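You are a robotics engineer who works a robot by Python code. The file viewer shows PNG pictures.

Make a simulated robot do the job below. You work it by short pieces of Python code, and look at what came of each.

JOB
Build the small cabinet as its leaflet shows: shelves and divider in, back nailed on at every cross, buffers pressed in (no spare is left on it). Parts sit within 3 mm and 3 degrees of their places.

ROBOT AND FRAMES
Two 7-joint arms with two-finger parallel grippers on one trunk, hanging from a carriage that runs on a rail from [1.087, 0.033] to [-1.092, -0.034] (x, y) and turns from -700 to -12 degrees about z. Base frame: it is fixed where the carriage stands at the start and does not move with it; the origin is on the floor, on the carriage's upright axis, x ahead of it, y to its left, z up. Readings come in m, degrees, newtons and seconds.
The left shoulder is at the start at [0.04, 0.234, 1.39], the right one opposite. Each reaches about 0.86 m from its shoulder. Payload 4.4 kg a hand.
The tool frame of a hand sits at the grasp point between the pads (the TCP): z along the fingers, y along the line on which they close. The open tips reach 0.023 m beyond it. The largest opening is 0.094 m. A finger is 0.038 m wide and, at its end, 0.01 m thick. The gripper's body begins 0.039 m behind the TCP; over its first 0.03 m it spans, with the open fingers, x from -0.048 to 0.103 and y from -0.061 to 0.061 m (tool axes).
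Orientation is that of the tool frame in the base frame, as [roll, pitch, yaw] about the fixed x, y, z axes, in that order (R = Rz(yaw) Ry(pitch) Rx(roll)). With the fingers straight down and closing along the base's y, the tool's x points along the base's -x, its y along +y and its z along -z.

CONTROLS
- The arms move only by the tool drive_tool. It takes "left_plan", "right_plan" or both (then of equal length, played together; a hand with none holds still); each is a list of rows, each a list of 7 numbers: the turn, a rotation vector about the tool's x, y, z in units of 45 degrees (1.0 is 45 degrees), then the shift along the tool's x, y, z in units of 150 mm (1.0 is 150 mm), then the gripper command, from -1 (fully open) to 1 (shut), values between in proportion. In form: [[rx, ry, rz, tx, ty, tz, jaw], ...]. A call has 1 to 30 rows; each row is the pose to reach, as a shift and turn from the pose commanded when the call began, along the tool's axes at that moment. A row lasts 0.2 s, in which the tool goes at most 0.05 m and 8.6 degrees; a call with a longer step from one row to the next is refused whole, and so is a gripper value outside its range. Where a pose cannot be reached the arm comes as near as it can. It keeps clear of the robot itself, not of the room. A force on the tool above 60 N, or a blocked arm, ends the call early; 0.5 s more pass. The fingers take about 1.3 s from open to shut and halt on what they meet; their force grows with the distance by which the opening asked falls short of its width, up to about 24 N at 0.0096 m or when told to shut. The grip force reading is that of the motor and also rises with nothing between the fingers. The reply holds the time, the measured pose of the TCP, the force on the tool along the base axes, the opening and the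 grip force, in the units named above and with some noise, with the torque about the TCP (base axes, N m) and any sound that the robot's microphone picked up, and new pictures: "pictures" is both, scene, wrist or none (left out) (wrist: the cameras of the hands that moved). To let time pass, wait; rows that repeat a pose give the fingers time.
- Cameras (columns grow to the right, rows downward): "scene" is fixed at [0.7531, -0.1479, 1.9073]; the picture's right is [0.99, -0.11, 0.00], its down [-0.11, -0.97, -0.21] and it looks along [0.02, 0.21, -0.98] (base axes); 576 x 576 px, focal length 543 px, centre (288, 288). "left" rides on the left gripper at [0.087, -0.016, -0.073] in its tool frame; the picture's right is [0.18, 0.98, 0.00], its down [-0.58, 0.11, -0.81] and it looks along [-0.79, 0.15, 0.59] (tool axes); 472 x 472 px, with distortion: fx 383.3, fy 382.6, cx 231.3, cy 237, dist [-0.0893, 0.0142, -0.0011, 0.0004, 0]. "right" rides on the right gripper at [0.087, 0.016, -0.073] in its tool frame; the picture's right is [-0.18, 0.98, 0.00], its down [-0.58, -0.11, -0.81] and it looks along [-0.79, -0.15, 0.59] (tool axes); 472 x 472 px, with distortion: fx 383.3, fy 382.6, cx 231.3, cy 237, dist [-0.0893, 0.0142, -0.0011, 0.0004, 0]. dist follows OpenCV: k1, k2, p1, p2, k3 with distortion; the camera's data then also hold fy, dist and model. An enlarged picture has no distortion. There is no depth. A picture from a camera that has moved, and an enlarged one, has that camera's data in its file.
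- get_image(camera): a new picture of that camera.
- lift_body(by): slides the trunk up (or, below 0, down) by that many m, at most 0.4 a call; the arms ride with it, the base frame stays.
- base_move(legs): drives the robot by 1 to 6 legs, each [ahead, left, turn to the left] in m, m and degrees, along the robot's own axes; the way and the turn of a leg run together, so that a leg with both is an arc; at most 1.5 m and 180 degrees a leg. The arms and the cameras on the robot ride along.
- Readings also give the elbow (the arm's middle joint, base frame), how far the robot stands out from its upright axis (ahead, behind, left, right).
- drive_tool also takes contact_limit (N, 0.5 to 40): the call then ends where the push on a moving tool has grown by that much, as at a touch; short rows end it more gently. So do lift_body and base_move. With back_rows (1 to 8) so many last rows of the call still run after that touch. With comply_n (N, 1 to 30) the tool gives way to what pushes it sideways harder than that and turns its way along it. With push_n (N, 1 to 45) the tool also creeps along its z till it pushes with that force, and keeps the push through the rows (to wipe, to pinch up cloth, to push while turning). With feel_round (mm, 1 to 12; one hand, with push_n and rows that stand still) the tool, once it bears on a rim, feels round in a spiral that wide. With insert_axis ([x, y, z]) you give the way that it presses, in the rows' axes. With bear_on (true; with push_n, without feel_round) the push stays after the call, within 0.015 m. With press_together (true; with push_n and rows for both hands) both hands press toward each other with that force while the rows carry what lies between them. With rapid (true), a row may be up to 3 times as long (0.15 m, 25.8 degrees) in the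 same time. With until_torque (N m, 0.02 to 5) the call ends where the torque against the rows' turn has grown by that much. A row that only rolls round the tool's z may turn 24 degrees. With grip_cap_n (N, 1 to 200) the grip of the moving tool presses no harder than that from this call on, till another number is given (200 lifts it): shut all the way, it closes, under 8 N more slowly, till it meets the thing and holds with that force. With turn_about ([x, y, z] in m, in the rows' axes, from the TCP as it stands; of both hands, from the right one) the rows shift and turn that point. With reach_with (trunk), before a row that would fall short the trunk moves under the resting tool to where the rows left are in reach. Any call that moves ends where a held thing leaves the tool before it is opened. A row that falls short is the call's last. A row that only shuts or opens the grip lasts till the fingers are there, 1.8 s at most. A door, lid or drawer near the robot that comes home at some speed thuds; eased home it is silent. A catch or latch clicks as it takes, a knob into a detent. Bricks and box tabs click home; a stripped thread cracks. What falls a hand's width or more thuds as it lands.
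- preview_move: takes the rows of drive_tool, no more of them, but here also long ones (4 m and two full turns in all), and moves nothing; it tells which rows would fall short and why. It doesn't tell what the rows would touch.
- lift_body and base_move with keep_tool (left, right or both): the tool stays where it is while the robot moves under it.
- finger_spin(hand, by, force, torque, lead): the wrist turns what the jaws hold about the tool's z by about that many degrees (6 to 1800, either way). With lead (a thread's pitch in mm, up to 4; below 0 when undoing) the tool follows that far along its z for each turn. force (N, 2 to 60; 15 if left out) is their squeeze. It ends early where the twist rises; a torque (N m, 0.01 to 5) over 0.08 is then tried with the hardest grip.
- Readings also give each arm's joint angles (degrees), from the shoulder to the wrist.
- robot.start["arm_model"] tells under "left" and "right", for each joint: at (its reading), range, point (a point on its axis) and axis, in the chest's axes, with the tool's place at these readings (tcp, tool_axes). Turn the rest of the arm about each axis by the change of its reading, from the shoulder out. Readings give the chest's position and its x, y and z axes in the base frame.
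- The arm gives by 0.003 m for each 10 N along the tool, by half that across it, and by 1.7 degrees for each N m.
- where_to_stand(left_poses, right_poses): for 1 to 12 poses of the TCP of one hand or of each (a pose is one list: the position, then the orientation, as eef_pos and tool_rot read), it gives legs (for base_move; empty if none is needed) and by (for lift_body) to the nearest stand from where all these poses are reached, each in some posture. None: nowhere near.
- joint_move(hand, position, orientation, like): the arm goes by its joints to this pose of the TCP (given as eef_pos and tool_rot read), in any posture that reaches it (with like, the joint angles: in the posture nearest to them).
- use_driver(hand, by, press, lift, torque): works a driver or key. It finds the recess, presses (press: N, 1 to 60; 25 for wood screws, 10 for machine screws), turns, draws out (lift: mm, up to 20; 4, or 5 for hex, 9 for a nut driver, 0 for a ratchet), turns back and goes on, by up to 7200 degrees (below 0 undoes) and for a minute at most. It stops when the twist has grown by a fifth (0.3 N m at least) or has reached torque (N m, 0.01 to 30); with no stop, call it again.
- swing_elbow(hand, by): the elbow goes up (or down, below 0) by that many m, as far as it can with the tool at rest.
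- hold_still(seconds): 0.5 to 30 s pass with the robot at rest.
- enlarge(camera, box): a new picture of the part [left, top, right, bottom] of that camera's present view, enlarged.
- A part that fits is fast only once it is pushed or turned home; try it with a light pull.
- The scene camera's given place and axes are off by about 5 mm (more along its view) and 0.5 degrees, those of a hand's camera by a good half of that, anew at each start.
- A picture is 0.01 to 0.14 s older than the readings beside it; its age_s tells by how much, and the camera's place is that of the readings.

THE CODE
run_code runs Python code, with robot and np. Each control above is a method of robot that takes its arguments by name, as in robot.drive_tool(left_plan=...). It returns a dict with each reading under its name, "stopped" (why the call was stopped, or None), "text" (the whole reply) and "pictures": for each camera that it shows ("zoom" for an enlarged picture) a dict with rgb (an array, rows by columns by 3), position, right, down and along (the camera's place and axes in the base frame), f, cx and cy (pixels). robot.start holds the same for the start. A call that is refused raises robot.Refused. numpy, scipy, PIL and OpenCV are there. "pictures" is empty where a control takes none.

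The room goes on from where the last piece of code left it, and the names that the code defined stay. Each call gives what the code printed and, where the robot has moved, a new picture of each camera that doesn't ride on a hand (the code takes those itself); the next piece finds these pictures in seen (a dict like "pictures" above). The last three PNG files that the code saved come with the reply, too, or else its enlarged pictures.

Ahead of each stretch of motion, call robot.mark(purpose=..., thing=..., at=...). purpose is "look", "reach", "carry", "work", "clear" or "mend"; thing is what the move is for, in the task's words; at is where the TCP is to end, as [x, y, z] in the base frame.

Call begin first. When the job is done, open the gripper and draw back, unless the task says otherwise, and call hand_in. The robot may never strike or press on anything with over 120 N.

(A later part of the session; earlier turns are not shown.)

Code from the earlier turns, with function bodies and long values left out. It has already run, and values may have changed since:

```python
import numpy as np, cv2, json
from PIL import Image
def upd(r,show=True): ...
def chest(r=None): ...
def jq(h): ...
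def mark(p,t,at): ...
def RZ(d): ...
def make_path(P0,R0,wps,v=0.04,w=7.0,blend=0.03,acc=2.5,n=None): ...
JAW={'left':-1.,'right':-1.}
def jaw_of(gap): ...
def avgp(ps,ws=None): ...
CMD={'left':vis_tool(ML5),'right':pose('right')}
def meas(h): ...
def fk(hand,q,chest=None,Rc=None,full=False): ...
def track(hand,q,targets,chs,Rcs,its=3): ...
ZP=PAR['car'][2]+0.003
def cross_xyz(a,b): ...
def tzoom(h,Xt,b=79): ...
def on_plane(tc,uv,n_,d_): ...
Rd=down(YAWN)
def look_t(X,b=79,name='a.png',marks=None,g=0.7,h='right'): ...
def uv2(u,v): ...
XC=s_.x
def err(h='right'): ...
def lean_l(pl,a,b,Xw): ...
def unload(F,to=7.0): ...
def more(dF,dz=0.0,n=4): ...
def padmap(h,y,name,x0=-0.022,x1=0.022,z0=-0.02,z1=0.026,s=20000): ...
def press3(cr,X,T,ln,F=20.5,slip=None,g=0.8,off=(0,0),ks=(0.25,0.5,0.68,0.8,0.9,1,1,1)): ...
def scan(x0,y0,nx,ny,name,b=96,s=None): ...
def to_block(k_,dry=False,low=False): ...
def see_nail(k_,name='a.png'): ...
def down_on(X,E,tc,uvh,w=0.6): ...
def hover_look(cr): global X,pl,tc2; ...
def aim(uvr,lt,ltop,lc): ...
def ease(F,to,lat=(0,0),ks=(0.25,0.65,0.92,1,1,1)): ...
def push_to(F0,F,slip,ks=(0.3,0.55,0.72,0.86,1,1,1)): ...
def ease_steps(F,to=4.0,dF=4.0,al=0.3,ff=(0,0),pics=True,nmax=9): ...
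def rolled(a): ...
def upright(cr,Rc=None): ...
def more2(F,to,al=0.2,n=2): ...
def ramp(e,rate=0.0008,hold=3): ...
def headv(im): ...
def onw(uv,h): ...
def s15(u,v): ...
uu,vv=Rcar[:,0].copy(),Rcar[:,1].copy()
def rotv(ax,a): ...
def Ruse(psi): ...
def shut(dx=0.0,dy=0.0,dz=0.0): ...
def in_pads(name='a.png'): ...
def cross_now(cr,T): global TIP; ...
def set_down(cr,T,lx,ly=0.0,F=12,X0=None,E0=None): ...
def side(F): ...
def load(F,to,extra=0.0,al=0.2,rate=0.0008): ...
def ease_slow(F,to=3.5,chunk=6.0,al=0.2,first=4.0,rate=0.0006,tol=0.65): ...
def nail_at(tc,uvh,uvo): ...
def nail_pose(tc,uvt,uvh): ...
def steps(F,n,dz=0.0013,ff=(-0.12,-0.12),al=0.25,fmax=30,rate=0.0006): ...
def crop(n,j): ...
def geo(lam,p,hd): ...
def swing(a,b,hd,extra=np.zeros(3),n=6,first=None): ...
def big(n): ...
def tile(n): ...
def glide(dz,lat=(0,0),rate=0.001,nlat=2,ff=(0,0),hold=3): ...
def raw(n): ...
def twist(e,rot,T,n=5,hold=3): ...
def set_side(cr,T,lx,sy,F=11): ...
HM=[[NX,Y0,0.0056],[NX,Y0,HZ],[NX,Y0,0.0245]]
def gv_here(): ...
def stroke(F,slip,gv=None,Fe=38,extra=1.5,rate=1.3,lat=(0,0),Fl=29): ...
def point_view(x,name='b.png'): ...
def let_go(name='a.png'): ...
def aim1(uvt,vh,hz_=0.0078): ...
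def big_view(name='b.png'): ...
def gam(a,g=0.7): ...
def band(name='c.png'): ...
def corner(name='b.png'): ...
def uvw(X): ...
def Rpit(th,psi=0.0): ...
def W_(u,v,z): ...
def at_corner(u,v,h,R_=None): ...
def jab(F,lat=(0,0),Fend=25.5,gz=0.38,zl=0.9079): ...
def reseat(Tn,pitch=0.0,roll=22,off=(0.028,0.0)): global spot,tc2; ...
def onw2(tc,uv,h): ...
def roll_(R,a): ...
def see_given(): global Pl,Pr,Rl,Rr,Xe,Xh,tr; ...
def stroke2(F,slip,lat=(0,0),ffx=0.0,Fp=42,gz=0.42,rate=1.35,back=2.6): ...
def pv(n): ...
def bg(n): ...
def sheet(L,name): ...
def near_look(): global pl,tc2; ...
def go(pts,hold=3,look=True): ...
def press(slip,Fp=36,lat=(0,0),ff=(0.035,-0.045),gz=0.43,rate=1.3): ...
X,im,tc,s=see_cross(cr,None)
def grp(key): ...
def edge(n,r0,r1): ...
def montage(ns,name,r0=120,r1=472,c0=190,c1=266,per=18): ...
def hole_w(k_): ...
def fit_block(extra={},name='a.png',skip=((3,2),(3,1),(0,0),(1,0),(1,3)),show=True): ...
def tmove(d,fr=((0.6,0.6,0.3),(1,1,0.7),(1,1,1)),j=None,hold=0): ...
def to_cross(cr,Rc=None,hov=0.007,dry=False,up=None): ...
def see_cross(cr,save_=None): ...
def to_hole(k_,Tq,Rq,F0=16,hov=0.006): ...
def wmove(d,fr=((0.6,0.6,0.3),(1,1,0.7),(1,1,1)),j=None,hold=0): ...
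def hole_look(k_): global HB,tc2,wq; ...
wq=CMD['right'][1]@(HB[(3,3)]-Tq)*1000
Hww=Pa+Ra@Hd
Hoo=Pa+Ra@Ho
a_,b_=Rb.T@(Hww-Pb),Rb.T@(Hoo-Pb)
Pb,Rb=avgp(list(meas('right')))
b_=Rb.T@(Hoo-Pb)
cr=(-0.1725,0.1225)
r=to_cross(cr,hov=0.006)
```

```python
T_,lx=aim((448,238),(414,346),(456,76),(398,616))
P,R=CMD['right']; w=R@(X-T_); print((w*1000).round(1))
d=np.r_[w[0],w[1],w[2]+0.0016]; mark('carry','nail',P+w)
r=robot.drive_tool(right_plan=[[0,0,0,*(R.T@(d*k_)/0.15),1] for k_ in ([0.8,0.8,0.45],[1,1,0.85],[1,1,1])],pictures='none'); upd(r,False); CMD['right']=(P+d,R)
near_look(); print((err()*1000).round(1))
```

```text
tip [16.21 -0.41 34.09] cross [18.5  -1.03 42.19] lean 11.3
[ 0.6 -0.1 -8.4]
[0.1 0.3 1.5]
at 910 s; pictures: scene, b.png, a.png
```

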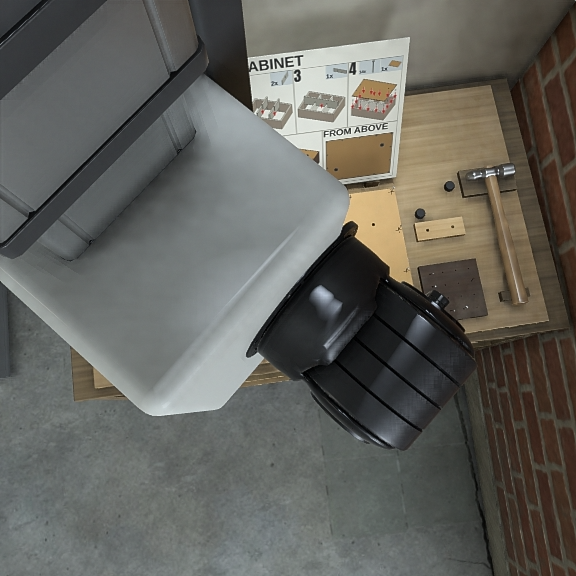

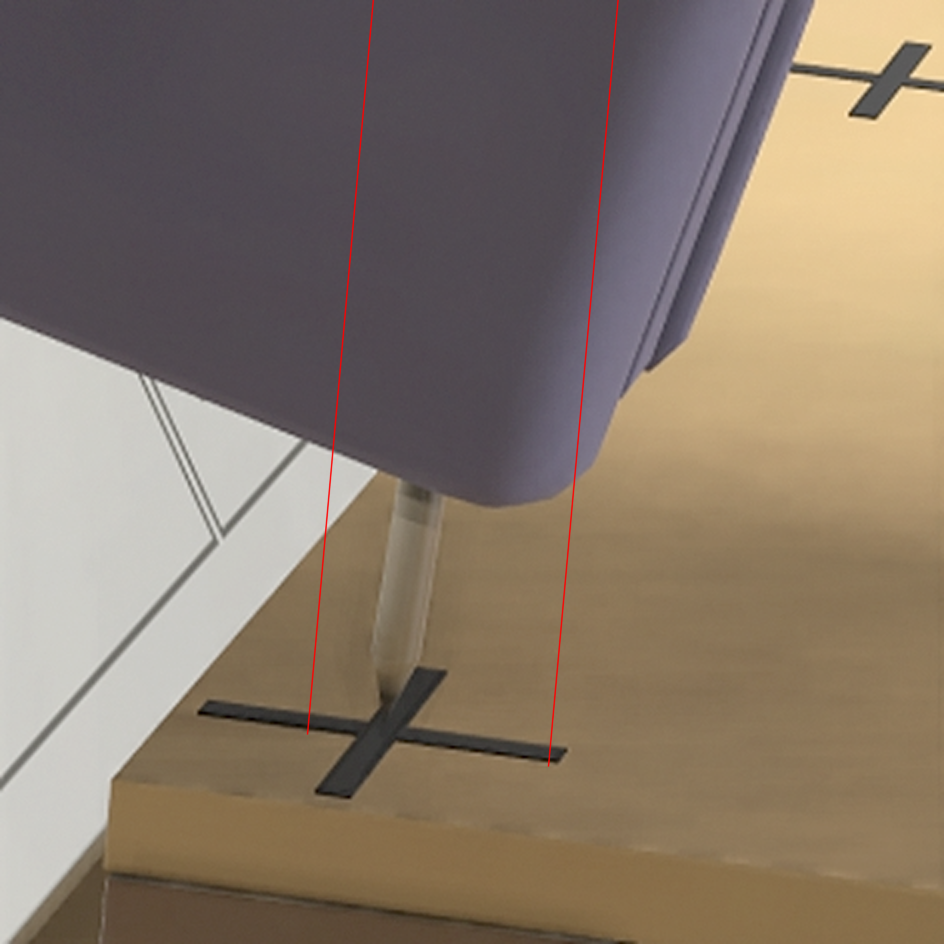

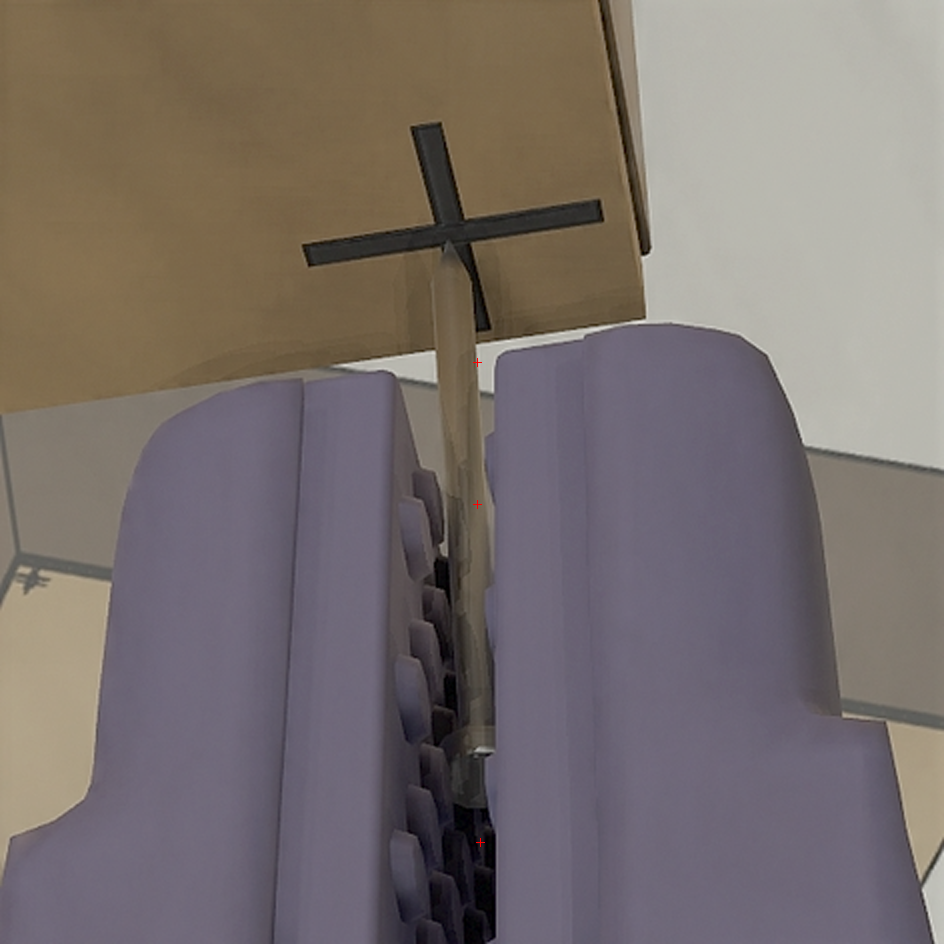

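```python
mark('work','nail',CMD['right'][0]-[0,0,0.004])
F=go([(0.05,0.0,-1.5),(0.2,0.05,-3.1),(0.4,0.1,-4.6),(0.6,0.1,-5.8),(0.7,0.1,-6.5)])
```

```text
F [ 1.12 -1.68 12.61] z 0.92 gap 0.0022
at 911 s; pictures: scene, b.png, a.png
```

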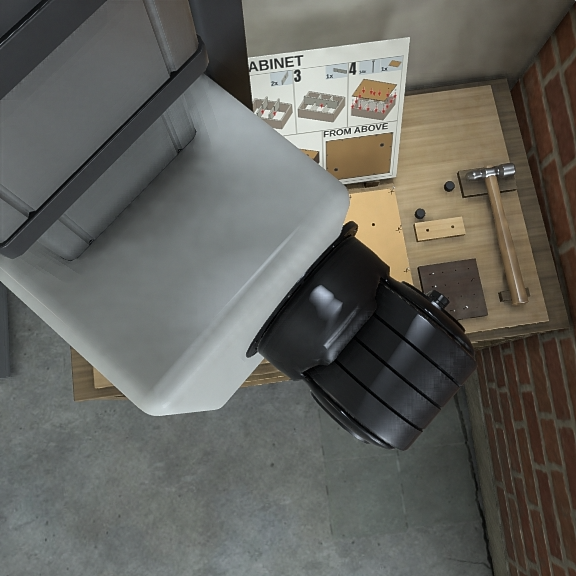

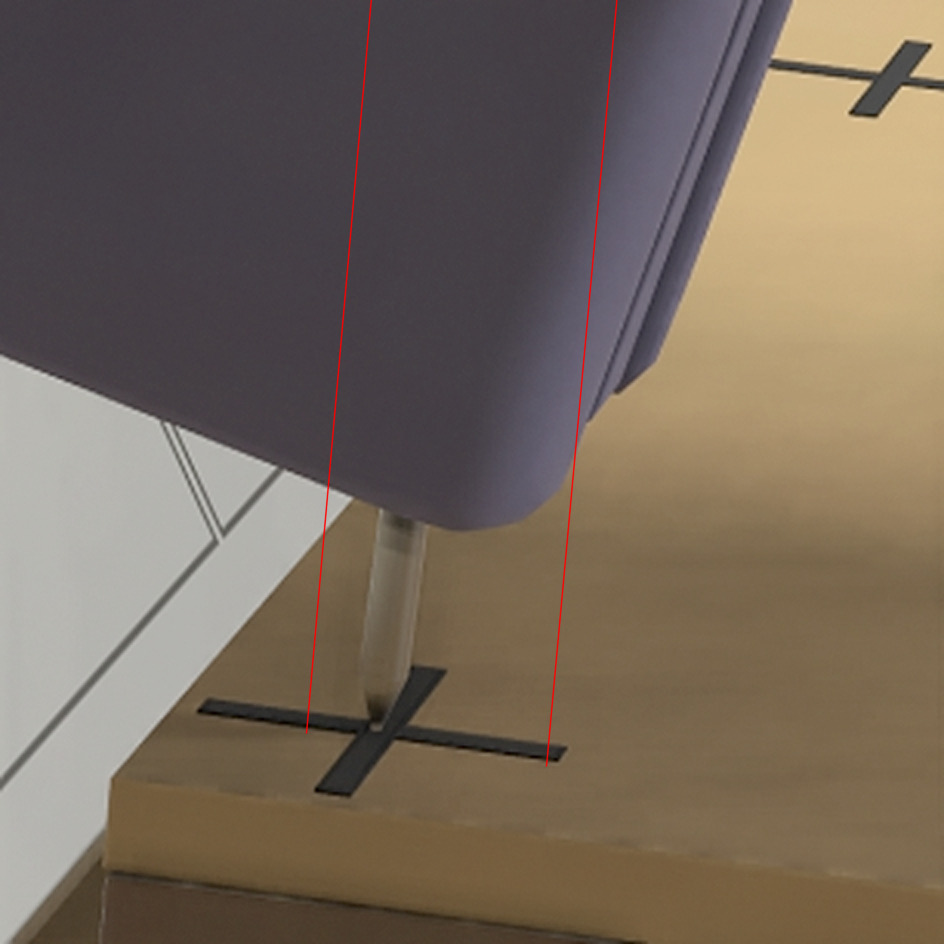

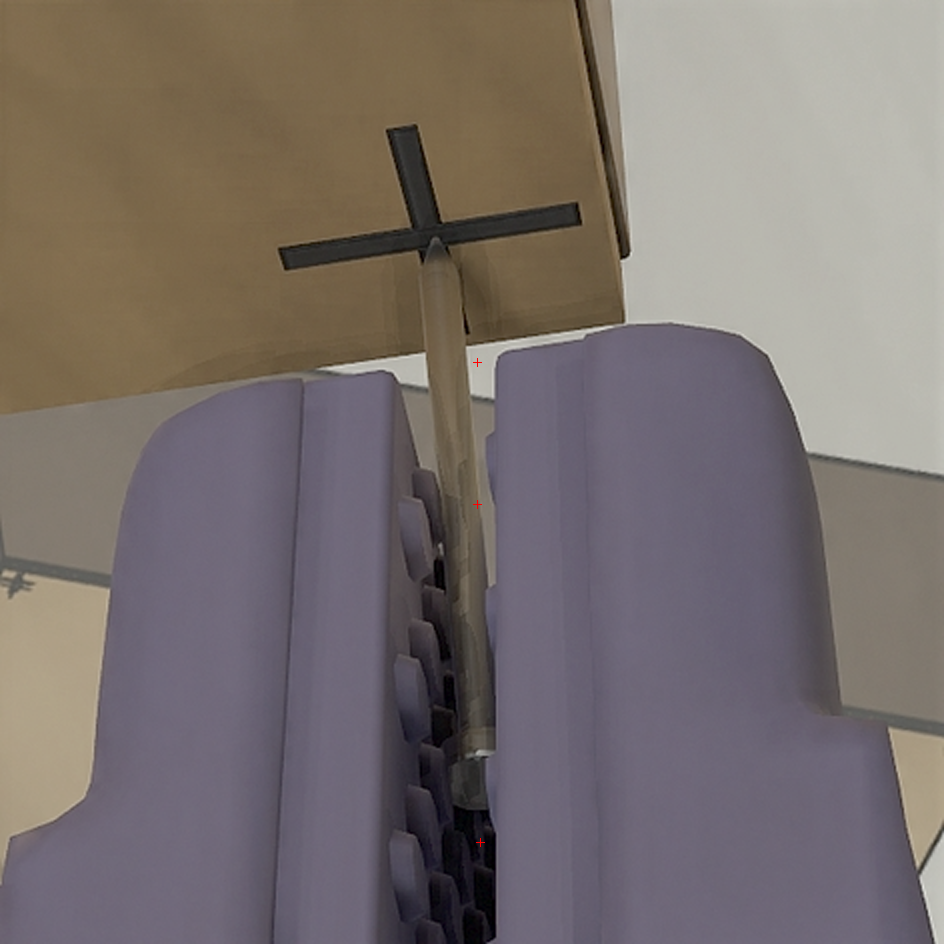

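```python
def entry(name='c.png',x=0.0155,z=0.028):
    tc3=tzoom('right',np.array([x,0,z]),60); a=np.clip((tc3['rgb']/255.)**0.6*255,0,255).astype(np.uint8)
    Image.fromarray(a[60:400,130:340]).resize((630,1020),Image.BICUBIC).save(name); return tc3
D=8.0; F=go([(1.1*min(1,1.3*z/D),-0.15*z/D,-z) for z in np.linspace(0,D,7)[1:]]); entry()
```

```text
F [ 0.    0.4  15.63] z 0.9154 gap 0.0022
at 913 s; pictures: scene, b.png, a.png, c.png
```

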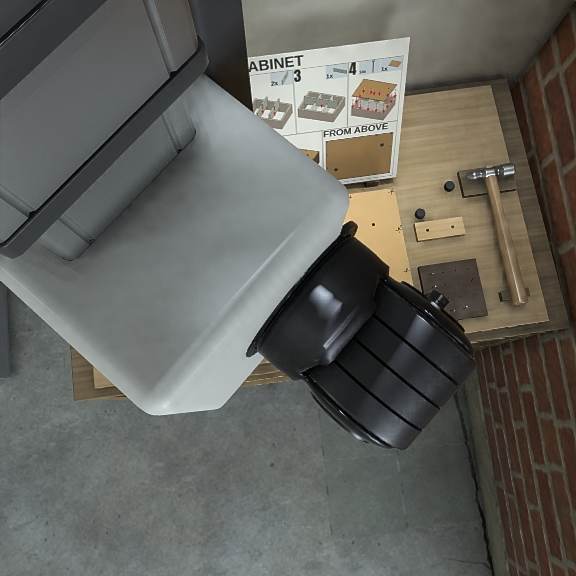

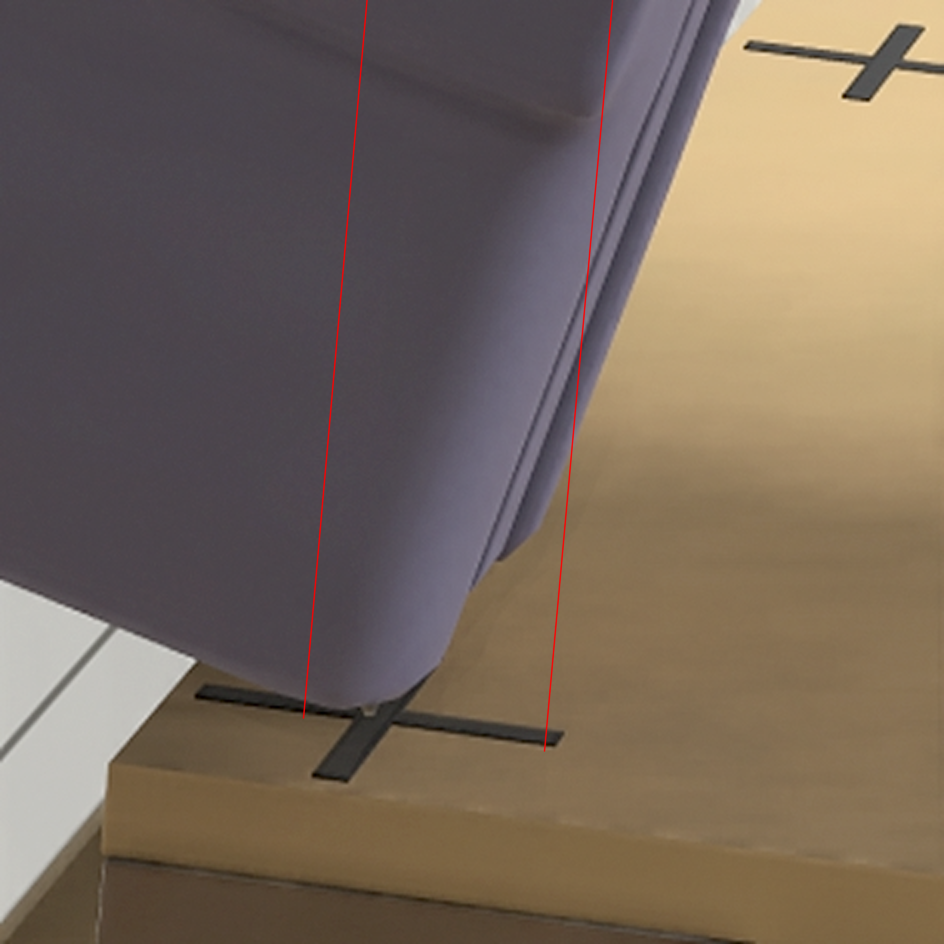

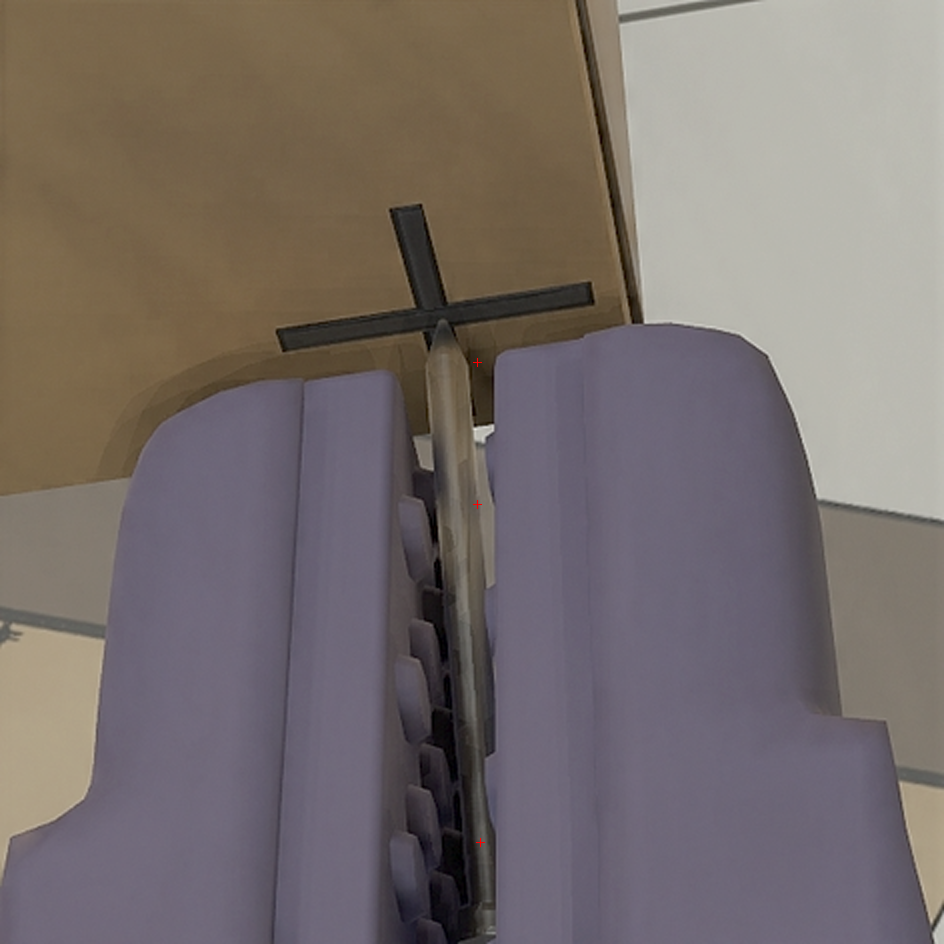

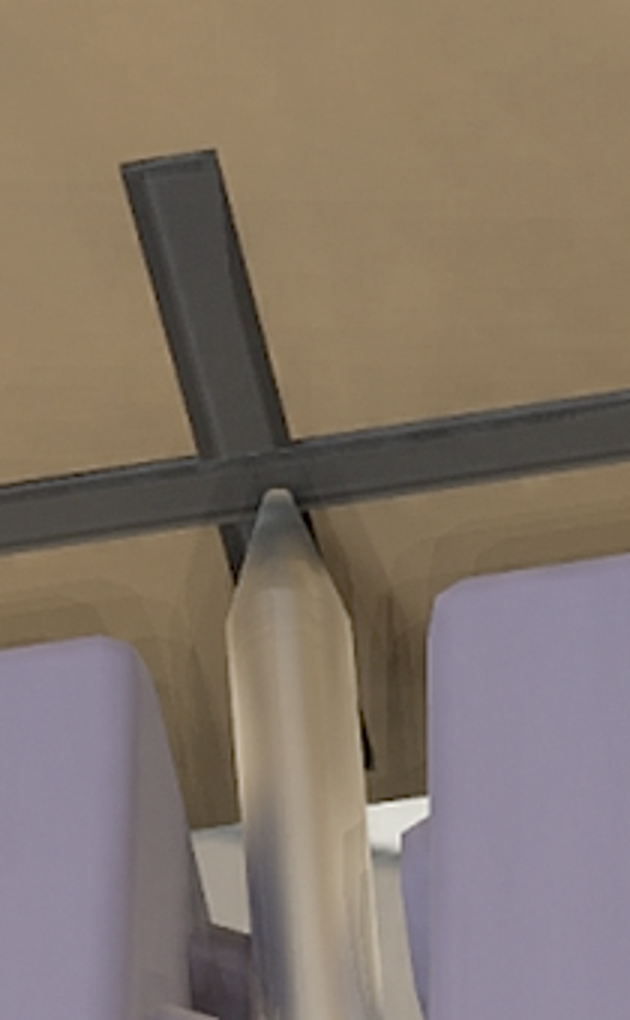

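```python
print(gv_here() if True else '')
```

```text
[-0.0001  0.0001  0.0004]
at 913 s; pictures: none, as the robot has not moved
```

```python
print(np.exp(XC))
def cmat(q,ch,Rc,pt=(0.011,0,0.006),h='right'):
    p,Rq,pts,axs=fk(h,q,ch,Rc,True); X=p+Rq@np.array(pt); Jv=np.cross(axs,X-pts).T; e=np.exp(XC)
    C=Jv@np.diag([e[0],e[0],e[1],e[1],e[2],e[2],e[2]])@Jv.T+e[3]*np.eye(3)
    def sk(v): return np.array([[0,-v[2],v[1]],[v[2],0,-v[0]],[-v[1],v[0],0]])
    a=sk(X-p); C+=e[4]*a@a.T; b=sk(X-np.array([ch[0],ch[1],2.1])); C+=e[5]*b@b.T
    return C*1000
def rho(C): return -np.linalg.solve(C[:2,:2],C[:2,2])
ch,Rc=chest(); q0=jq('right')
def q_at(P,R,q0=q0,ch=ch,Rc=Rc):
    P0,R0=fk('right',q0,ch,Rc); rows=make_path(P0,R0,[(P,R)],0.04,7,0.01)
    o=track('right',q0,[(x[0],x[1]) for x in rows],[ch]*len(rows),[Rc]*len(rows)); return o[-1]
for c_ in [(0.1725,0.1225),(0.1725,0.042),(0.1725,-0.1225),(0.09,-0.1225),(0,-0.1225),(-0.1725,-0.1225),(-0.1725,-0.042),(-0.1725,0.042),(-0.1725,0.1225),(-0.09,0.1225),(0,0.1225),(0.09,0.1225)]:
    o=q_at(cross_xyz(*c_)-Rd@[0.011,0,0.032],Rd); C=cmat(o[0],ch,Rc); print(c_,o[0].round(0),'Cz',C[:,2].round(3),'Cll',np.linalg.eigvalsh(C[:2,:2]).round(2),'rho',rho(C).round(2))
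```

```text
[0.0005 0.0007 0.0083 0.0003 0.0228 0.0001]
(0.1725, 0.1225) [ 34.  20. -75.  78.  40. -74.  10.] Cz [0.078 0.161 0.419] Cll [0.85 0.95] rho [-0.09 -0.19]
(0.1725, 0.042) [ 30.  31. -77.  91.  38. -72.  13.] Cz [0.085 0.136 0.395] Cll [0.87 0.93] rho [-0.1  -0.16]
(0.1725, -0.1225) [ 23.  52. -83. 107.  33. -61.  18.] Cz [0.084 0.078 0.352] Cll [0.9  0.91] rho [-0.09 -0.09]
(0.09, -0.1225) [ 18.  48. -85. 113.  23. -67.  28.] Cz [0.04  0.069 0.34 ] Cll [0.88 0.92] rho [-0.04 -0.08]
(0, -0.1225) [ 12.  41. -89. 115.  13. -75.  36.] Cz [-0.005  0.058  0.336] Cll [0.85 0.92] rho [ 0.01 -0.07]
(-0.1725, -0.1225) [  1.  24. -97. 110.  -2. -85.  47.] Cz [-0.077  0.038  0.351] Cll [0.83 0.91] rho [ 0.09 -0.05]
(-0.1725, -0.042) [  5.  16. -93. 104.   4. -88.  44.] Cz [-0.073  0.07   0.362] Cll [0.82 0.9 ] rho [ 0.09 -0.09]
(-0.1725, 0.042) [  9.   6. -89.  94.   9. -88.  40.] Cz [-0.073  0.101  0.381] Cll [0.82 0.89] rho [ 0.09 -0.12]
(-0.1725, 0.1225) [ 14.  -4. -86.  82.  14. -86.  36.] Cz [-0.079  0.129  0.404] Cll [0.82 0.89] rho [ 0.09 -0.16]
(-0.09, 0.1225) [ 19.   4. -83.  86.  19. -85.  32.] Cz [-0.043  0.135  0.395] Cll [0.82 0.91] rho [ 0.05 -0.17]
(0, 0.1225) [ 24.  11. -80.  87.  26. -82.  26.] Cz [-0.002  0.145  0.395] Cll [0.83 0.92] rho [ 0.   -0.17]
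(0.09, 0.1225) [ 29.  16. -77.  84.  33. -78.  18.] Cz [0.04  0.154 0.404] Cll [0.84 0.94] rho [-0.05 -0.18]
at 913 s; pictures: none, as the robot has not moved
```

```python
def Rhand(pitch,yaw): return RZ(yaw)@rotv(uu,pitch)@Rd
for c_ in [(-0.1725,0.1225),(-0.1725,0.042),(-0.09,0.1225),(0,0.1225),(0.09,0.1225)]:
    for pit,yaw in ((14,0),(0,0),(-7,0),(-14,0),(-10,30),(-14,30)):
        R_=Rhand(pit,yaw); o=q_at(cross_xyz(*c_)+[0,0,0.026]-R_@[0.011,0,0.006],R_); C=cmat(o[0],ch,Rc)
        print(c_,pit,yaw,o[0].round(0),'e',round(o[2],4),'Cz',C[:,2].round(3),'rho',rho(C).round(2))
p,Rq,pts,axs=fk('right',q0,ch,Rc,True); print((Rq.T@(pts-p).T).T.round(3))
```

```text
(-0.1725, 0.1225) 14 0 [ 12.   1. -89.  88.   3. -76.  41.] e 0.0 Cz [-0.084  0.188  0.425] rho [ 0.1  -0.23]
(-0.1725, 0.1225) 0 0 [ 14.  -4. -86.  82.  14. -86.  36.] e 0.0 Cz [-0.079  0.129  0.404] rho [ 0.09 -0.16]
(-0.1725, 0.1225) -7 0 [ 14.  -7. -85.  77.  18. -91.  34.] e 0.0 Cz [-0.077  0.1    0.403] rho [ 0.09 -0.13]
(-0.1725, 0.1225) -14 0 [ 15. -10. -84.  72.  21. -95.  33.] e 0.0 Cz [-0.075  0.074  0.409] rho [ 0.09 -0.09]
(-0.1725, 0.1225) -10 30 [ 20.  -9. -95.  74.  24. -92.  13.] e 0.0 Cz [-0.057  0.085  0.398] rho [ 0.07 -0.11]
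(-0.1725, 0.1225) -14 30 [ 20. -11. -95.  71.  24. -95.  12.] e 0.0 Cz [-0.049  0.072  0.402] rho [ 0.06 -0.09]
(-0.1725, 0.042) 14 0 [  8.  11. -92.  99.  -2. -78.  44.] e 0.0 Cz [-0.079  0.16   0.401] rho [ 0.1 -0.2]
(-0.1725, 0.042) 0 0 [  9.   6. -89.  94.   9. -88.  40.] e 0.0 Cz [-0.073  0.101  0.381] rho [ 0.09 -0.12]
(-0.1725, 0.042) -7 0 [ 10.   3. -88.  91.  14. -93.  38.] e 0.0 Cz [-0.07   0.072  0.381] rho [ 0.08 -0.09]
(-0.1725, 0.042) -14 0 [ 10.   1. -86.  87.  19. -98.  37.] e 0.0 Cz [-0.066  0.047  0.388] rho [ 0.08 -0.06]
(-0.1725, 0.042) -10 30 [ 17.   1. -98.  88.  20. -95.  18.] e 0.0 Cz [-0.048  0.06   0.378] rho [ 0.06 -0.07]
(-0.1725, 0.042) -14 30 [ 17.  -1. -98.  86.  21. -98.  18.] e 0.0 Cz [-0.04   0.047  0.382] rho [ 0.05 -0.06]
(-0.09, 0.1225) 14 0 [ 17.   9. -85.  92.  10. -74.  36.] e 0.0 Cz [-0.048  0.195  0.418] rho [ 0.06 -0.24]
(-0.09, 0.1225) 0 0 [ 19.   4. -83.  86.  19. -85.  32.] e 0.0 Cz [-0.043  0.135  0.395] rho [ 0.05 -0.17]
(-0.09, 0.1225) -7 0 [ 20.   1. -82.  82.  23. -90.  30.] e 0.0 Cz [-0.041  0.105  0.395] rho [ 0.05 -0.13]
(-0.09, 0.1225) -14 0 [ 20.  -2. -81.  77.  26. -95.  28.] e 0.0 Cz [-0.039  0.078  0.4  ] rho [ 0.04 -0.1 ]
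(-0.09, 0.1225) -10 30 [ 26.  -1. -92.  80.  28. -91.   9.] e 0.0 Cz [-0.02   0.093  0.39 ] rho [ 0.02 -0.12]
(-0.09, 0.1225) -14 30 [ 26.  -3. -92.  77.  28. -94.   8.] e 0.0 Cz [-0.012  0.079  0.394] rho [ 0.01 -0.1 ]
(0, 0.1225) 14 0 [ 23.  16. -82.  93.  18. -70.  30.] e 0.0 Cz [-0.008  0.206  0.418] rho [ 0.01 -0.25]
(0, 0.1225) 0 0 [ 24.  11. -80.  87.  26. -82.  26.] e 0.0 Cz [-0.002  0.145  0.395] rho [ 0.   -0.17]
(0, 0.1225) -7 0 [ 25.   8. -79.  83.  29. -88.  24.] e 0.0 Cz [-0.001  0.113  0.394] rho [ 0.   -0.14]
(0, 0.1225) -14 0 [ 26.   5. -78.  78.  32. -93.  22.] e 0.0 Cz [0.001 0.085 0.399] rho [-0.   -0.11]
(0, 0.1225) -10 30 [ 31.   7. -90.  82.  33. -88.   3.] e 0.0 Cz [0.021 0.103 0.39 ] rho [-0.02 -0.13]
(0, 0.1225) -14 30 [ 31.   5. -90.  79.  33. -91.   3.] e 0.0 Cz [0.029 0.089 0.394] rho [-0.03 -0.11]
(0.09, 0.1225) 14 0 [ 28.  22. -79.  91.  27. -64.  23.] e 0.0 Cz [0.034 0.218 0.428] rho [-0.04 -0.26]
(0.09, 0.1225) 0 0 [ 29.  16. -77.  84.  33. -78.  18.] e 0.0 Cz [0.04  0.154 0.404] rho [-0.05 -0.18]
(0.09, 0.1225) -7 0 [ 30.  13. -76.  80.  35. -84.  17.] e 0.0 Cz [0.041 0.122 0.402] rho [-0.05 -0.15]
(0.09, 0.1225) -14 0 [ 31.  10. -76.  75.  37. -90.  15.] e 0.0 Cz [0.041 0.092 0.407] rho [-0.05 -0.11]
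(0.09, 0.1225) -10 30 [ 36.  13. -88.  80.  38. -84.  -5.] e 0.0 Cz [0.063 0.114 0.399] rho [-0.07 -0.14]
(0.09, 0.1225) -14 30 [ 36.  11. -88.  78.  37. -87.  -5.] e 0.0 Cz [0.071 0.099 0.403] rho [-0.08 -0.12]
[[ 0.153 -0.104 -0.637]
 [ 0.207 -0.152 -0.651]
 [ 0.221 -0.172 -0.542]
 [ 0.232 -0.198 -0.279]
 [ 0.162 -0.139 -0.221]
 [ 0.    -0.    -0.162]
 [ 0.    -0.    -0.107]]
at 913 s; pictures: none, as the robot has not moved
```

```python
tc3=entry(); Pa,Ra=avgp(list(meas('right'))); Xc=Ra.T@(cross_xyz(*cr)-Pa)
Tq=on_plane(tc3,(277/3+130-.33,490/3+60-.33),Ra[2],ZP-Pa[2]); print(Tq*1000,Xc*1000)
Tq=Tq+Ra.T@np.array([0,0,-0.0004])
r=to_hole((3,3),Tq,rotv(uu,18)@Rd,hov=0.007)
HB,tcb=fit_block(name='b.png',skip=((3,2),(3,1),(0,0),(1,0),(1,3),(2,2),(2,1))); print(HB[(3,3)]*1000)
tc2=look_t([0.016,0,0.022],118,'a.png',marks=[HB[(3,3)],Tq],g=0.55)
```

```text
[17.627  -0.3233 26.9239] [19.4846  0.0793 26.4209]
sim 24 rows q [ 31.  46. -91.  65.  77. -19. -29.] elb [ 1.103 -0.207  1.249] err 0.0 0.0 margin 24.0 j 2 {'nails': (0.028, 'cam')}
None 0.0022 [-3.5 -1.4 -0.4]
fit [ 1.52 -0.11 -0.7   0.08 -0.06  0.18] res px {(0, 1): [0.0, -0.0], (0, 2): [0.1, -0.0], (1, 1): [-0.1, 0.0], (1, 2): [-0.0, -0.0]}
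[22.5946  1.4567 32.3589]
at 918 s; pictures: scene, c.png, b.png, a.png
```

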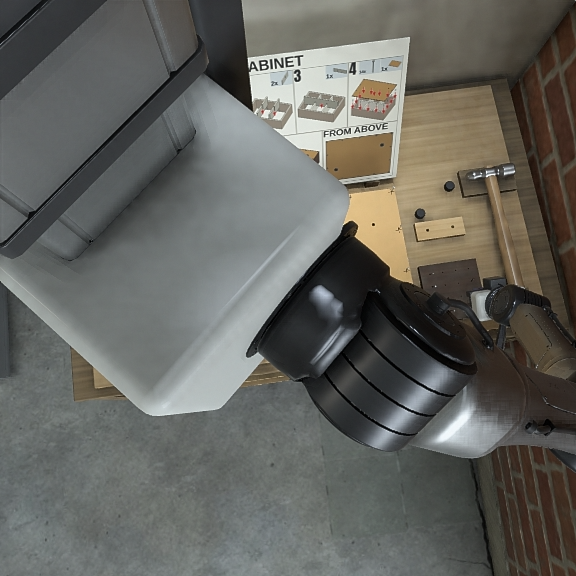

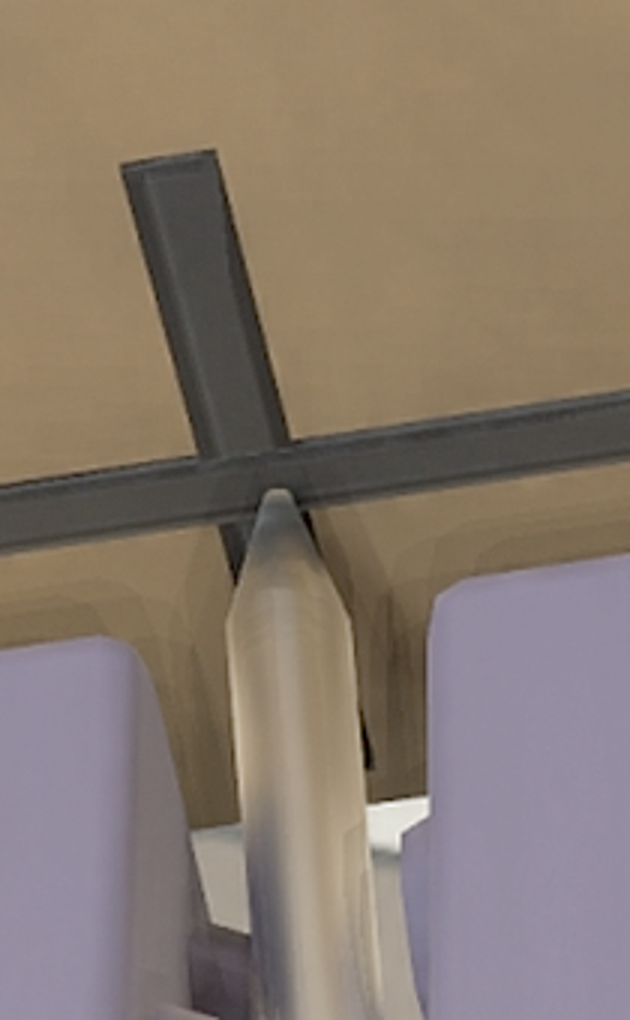

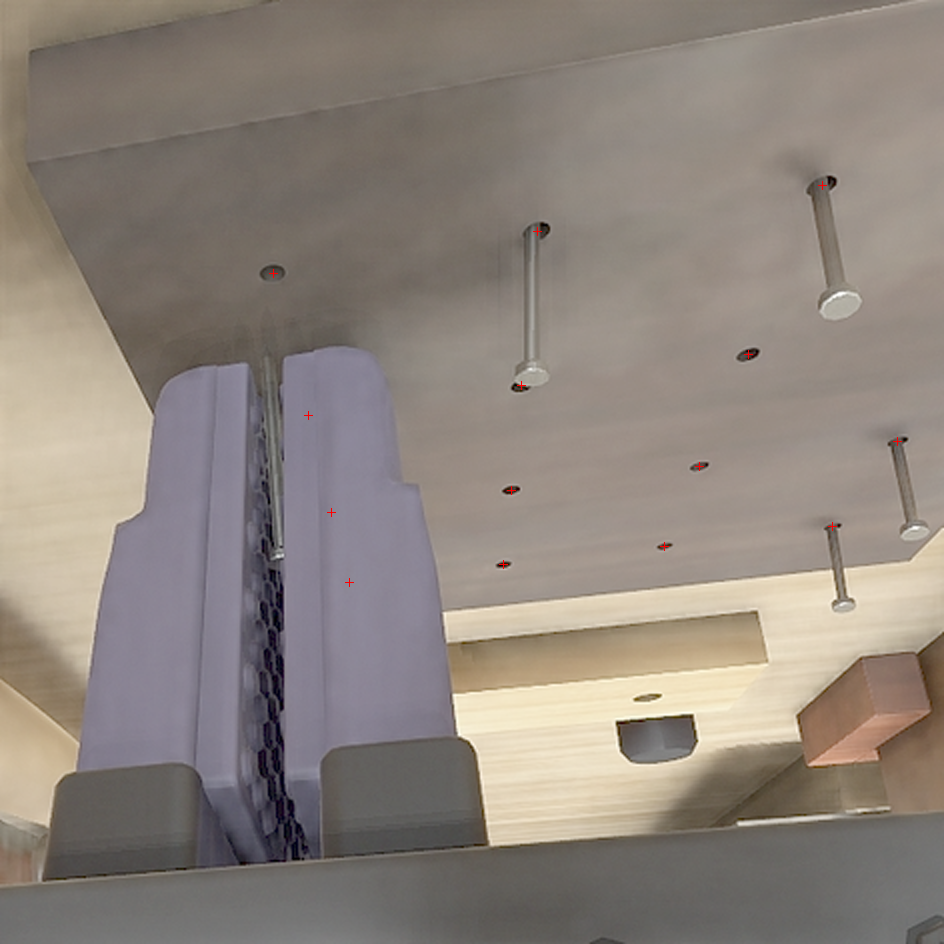

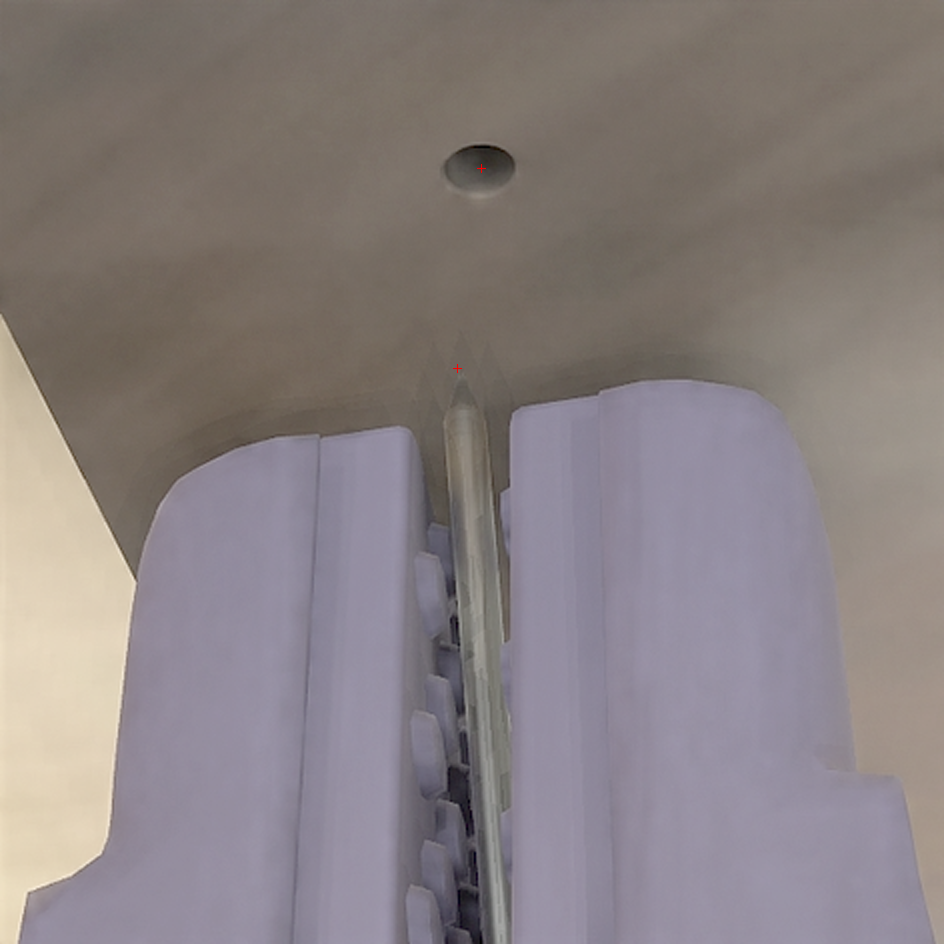

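```python
SK=((3,2),(3,1),(0,0),(1,0),(1,3),(2,2),(2,1))
def hole_look(k_):
    global HB,tc2,wq
    HB,tcb=fit_block(show=False,skip=SK); R=CMD['right'][1]; wq=R@(HB[k_]-Tq)*1000; print('to go',wq.round(2))
    tc2=look_t(Tq+[0,0,0.001],60,'a.png',marks=[HB[k_],Tq+R.T@np.array([0,0,wq[2]*0.001])],g=0.5)
Tq=on_plane(tc2,uv2(461,372),np.array([0,0,1.]),0.0272); wq=CMD['right'][1]@(HB[(3,3)]-Tq)*1000; print(Tq*1000,wq)
r=wmove((wq[0]*0.7,wq[1]*1.1,wq[2]+1.2)); hole_look((3,3))
```

```text
[17.5915 -0.215  27.2   ] [-1.5701 -3.2157 -6.4525]
F [0.2, -0.2, 0.2] gap 0.0022 err [1.2 3.6 0.6] 
fit [ 1.08  0.11 -0.43 -0.05  0.1   0.08] res px {(0, 1): [-0.1, 0.1], (0, 2): [0.1, 0.0], (1, 1): [0.0, -0.1], (1, 2): [-0.1, 0.0]}
to go [-0.6   0.6  -0.39]
at 919 s; pictures: scene, a.png
```

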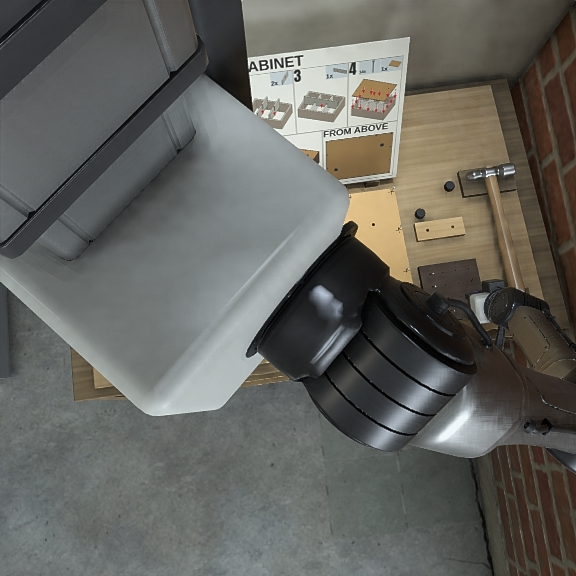

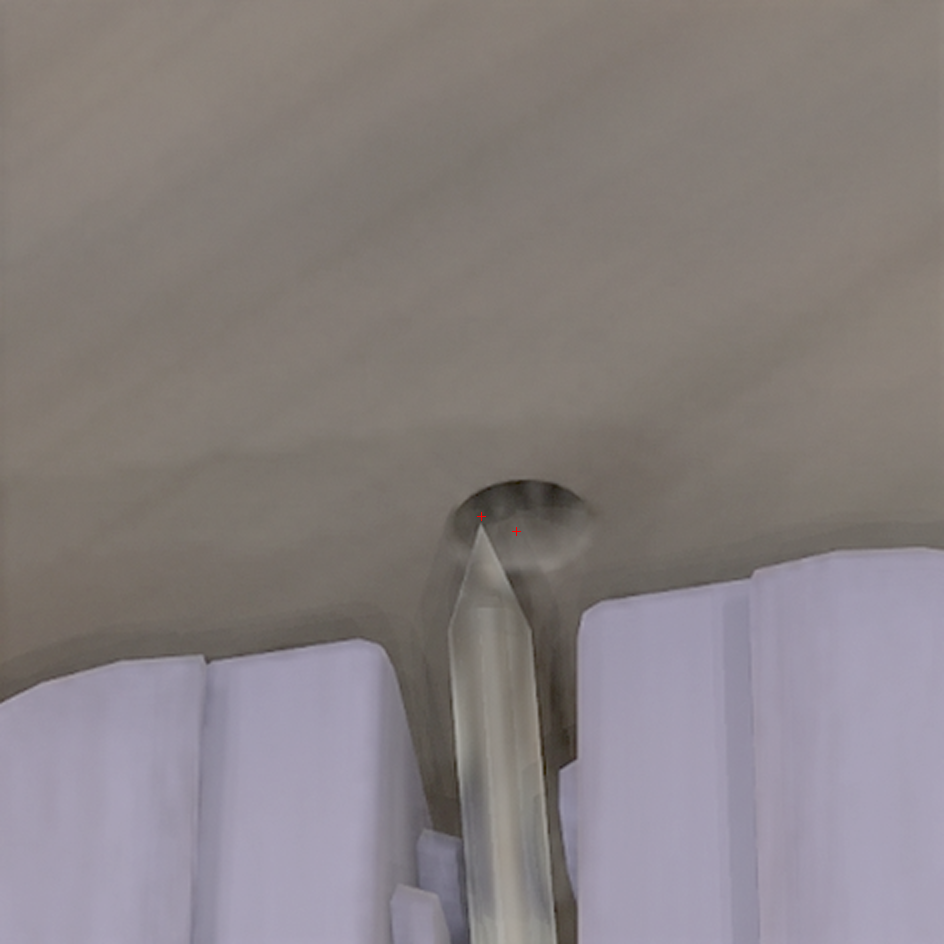

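```python
r=wmove((-0.8,0.3,-3.3),fr=((1,1,0.15),(1,1,0.6),(1,1,1)),hold=1)
tc2=look_t(Tq+[0,0,0.001],60,'a.png',marks=[Tq],g=0.5)
if r['right_contact_force'][2]<2.5:
    r=robot.drive_tool(right_plan=[[0,0,0,0,0,0,jaw_of(0.008)]],pictures='none'); upd(r,False); JAW['right']=jaw_of(0.008)
    tcs=look_t([0.012,0,0.014],118,'b.png',marks=HM); print(r['right_finger_gap'],r['right_contact_force'])
```

```text
F [-1.4, 0.9, 6.5] gap 0.0022 err [1.5 4.2 2.3]
at 920 s; pictures: scene, a.png
```

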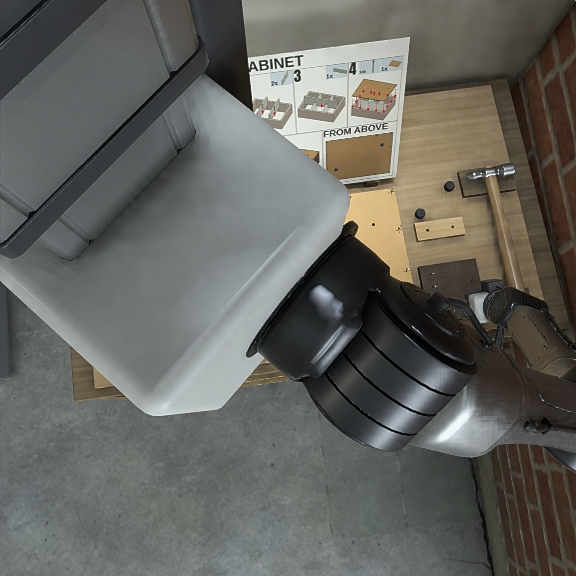

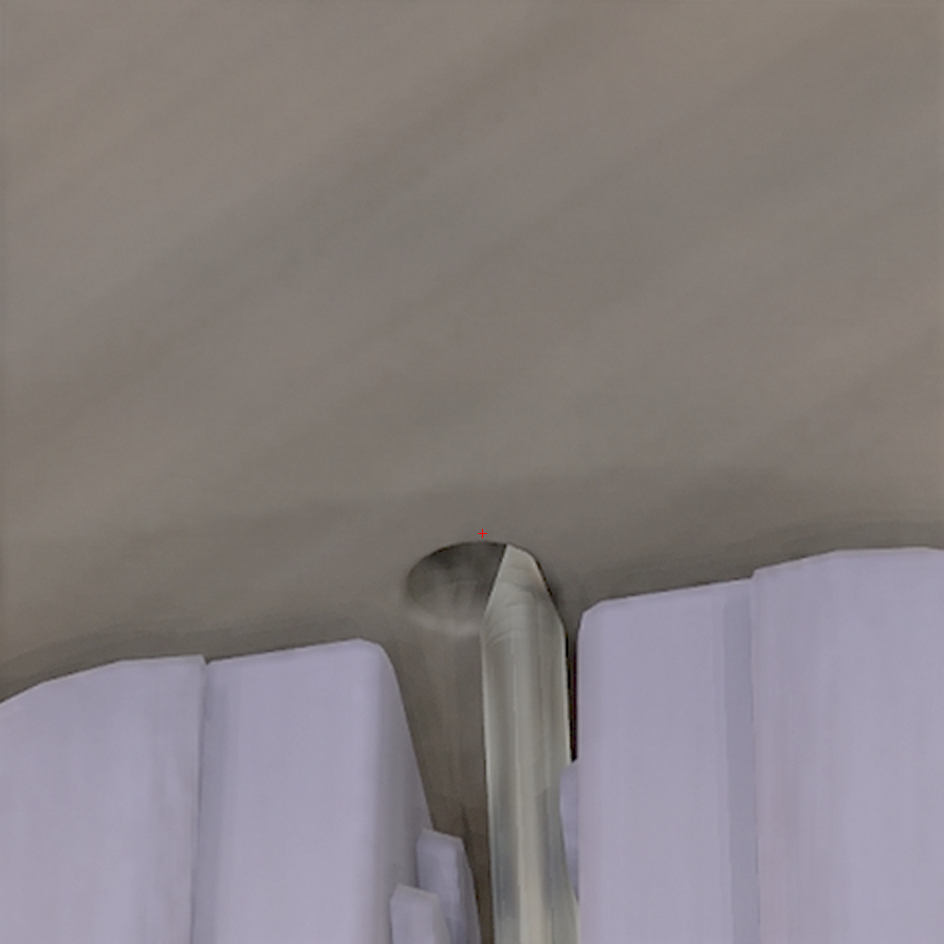

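```python
r=wmove((0.4,0.2,2.9),fr=((0.3,0.3,0.7),(1,1,1)),hold=1)
tc2=look_t(Tq+[0,0,0.001],60,'a.png',marks=[Tq],g=0.5)
```

```text
F [0.2, 0.8, 0.2] gap 0.0022 err [-0.4  4.6  0.2]
at 921 s; pictures: scene, a.png
```

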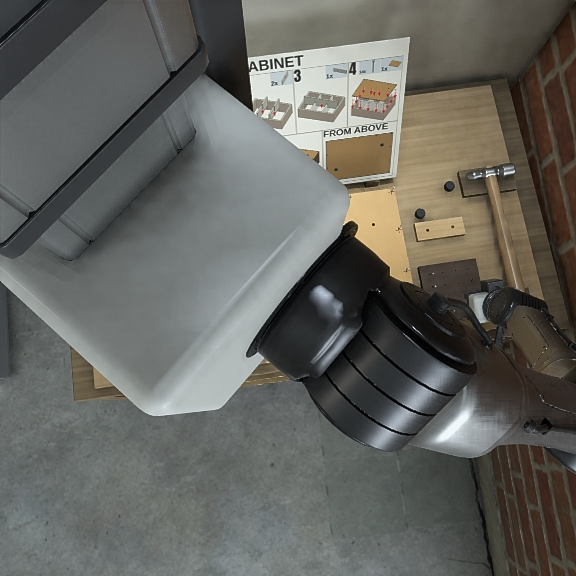

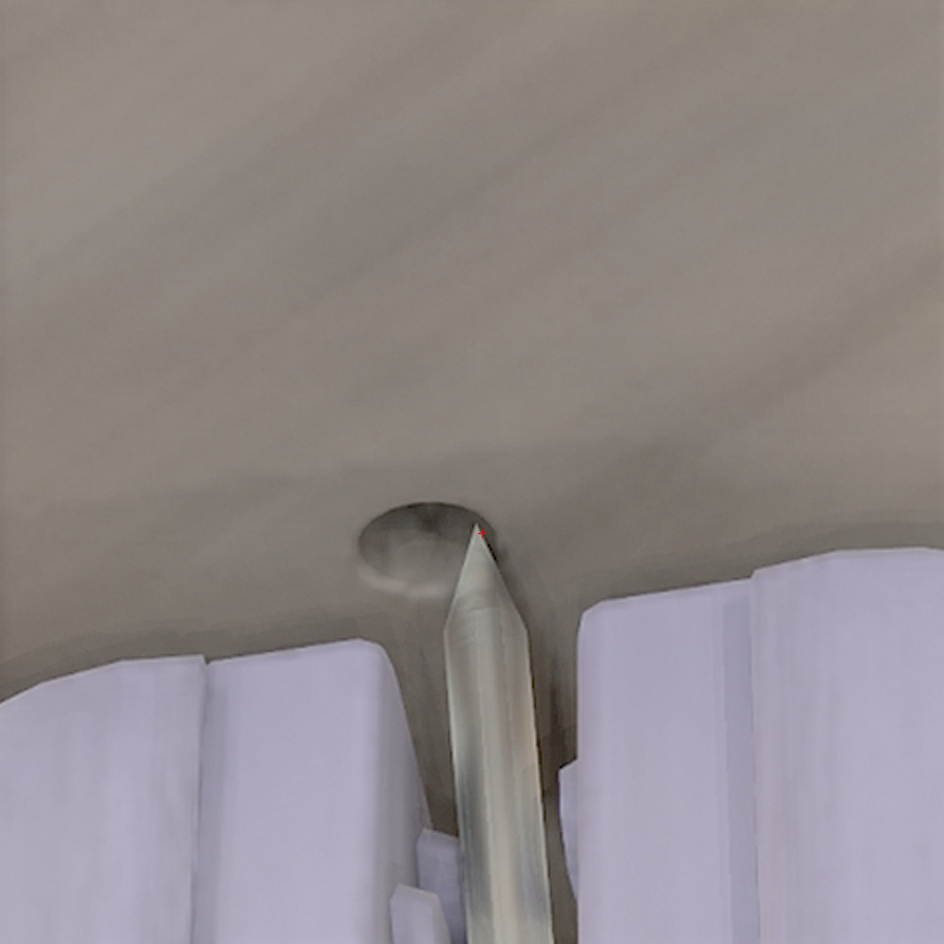

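```python
r=wmove((0.6,0.35,0.0),fr=((1,1,1),),hold=1)
tc2=look_t(Tq+[0,0,0.001],60,'a.png',marks=[Tq],g=0.5)
```

```text
F [0.3, 0.2, -0.4] gap 0.0022 err [-0.8  4.   0.1]
at 922 s; pictures: scene, a.png
```

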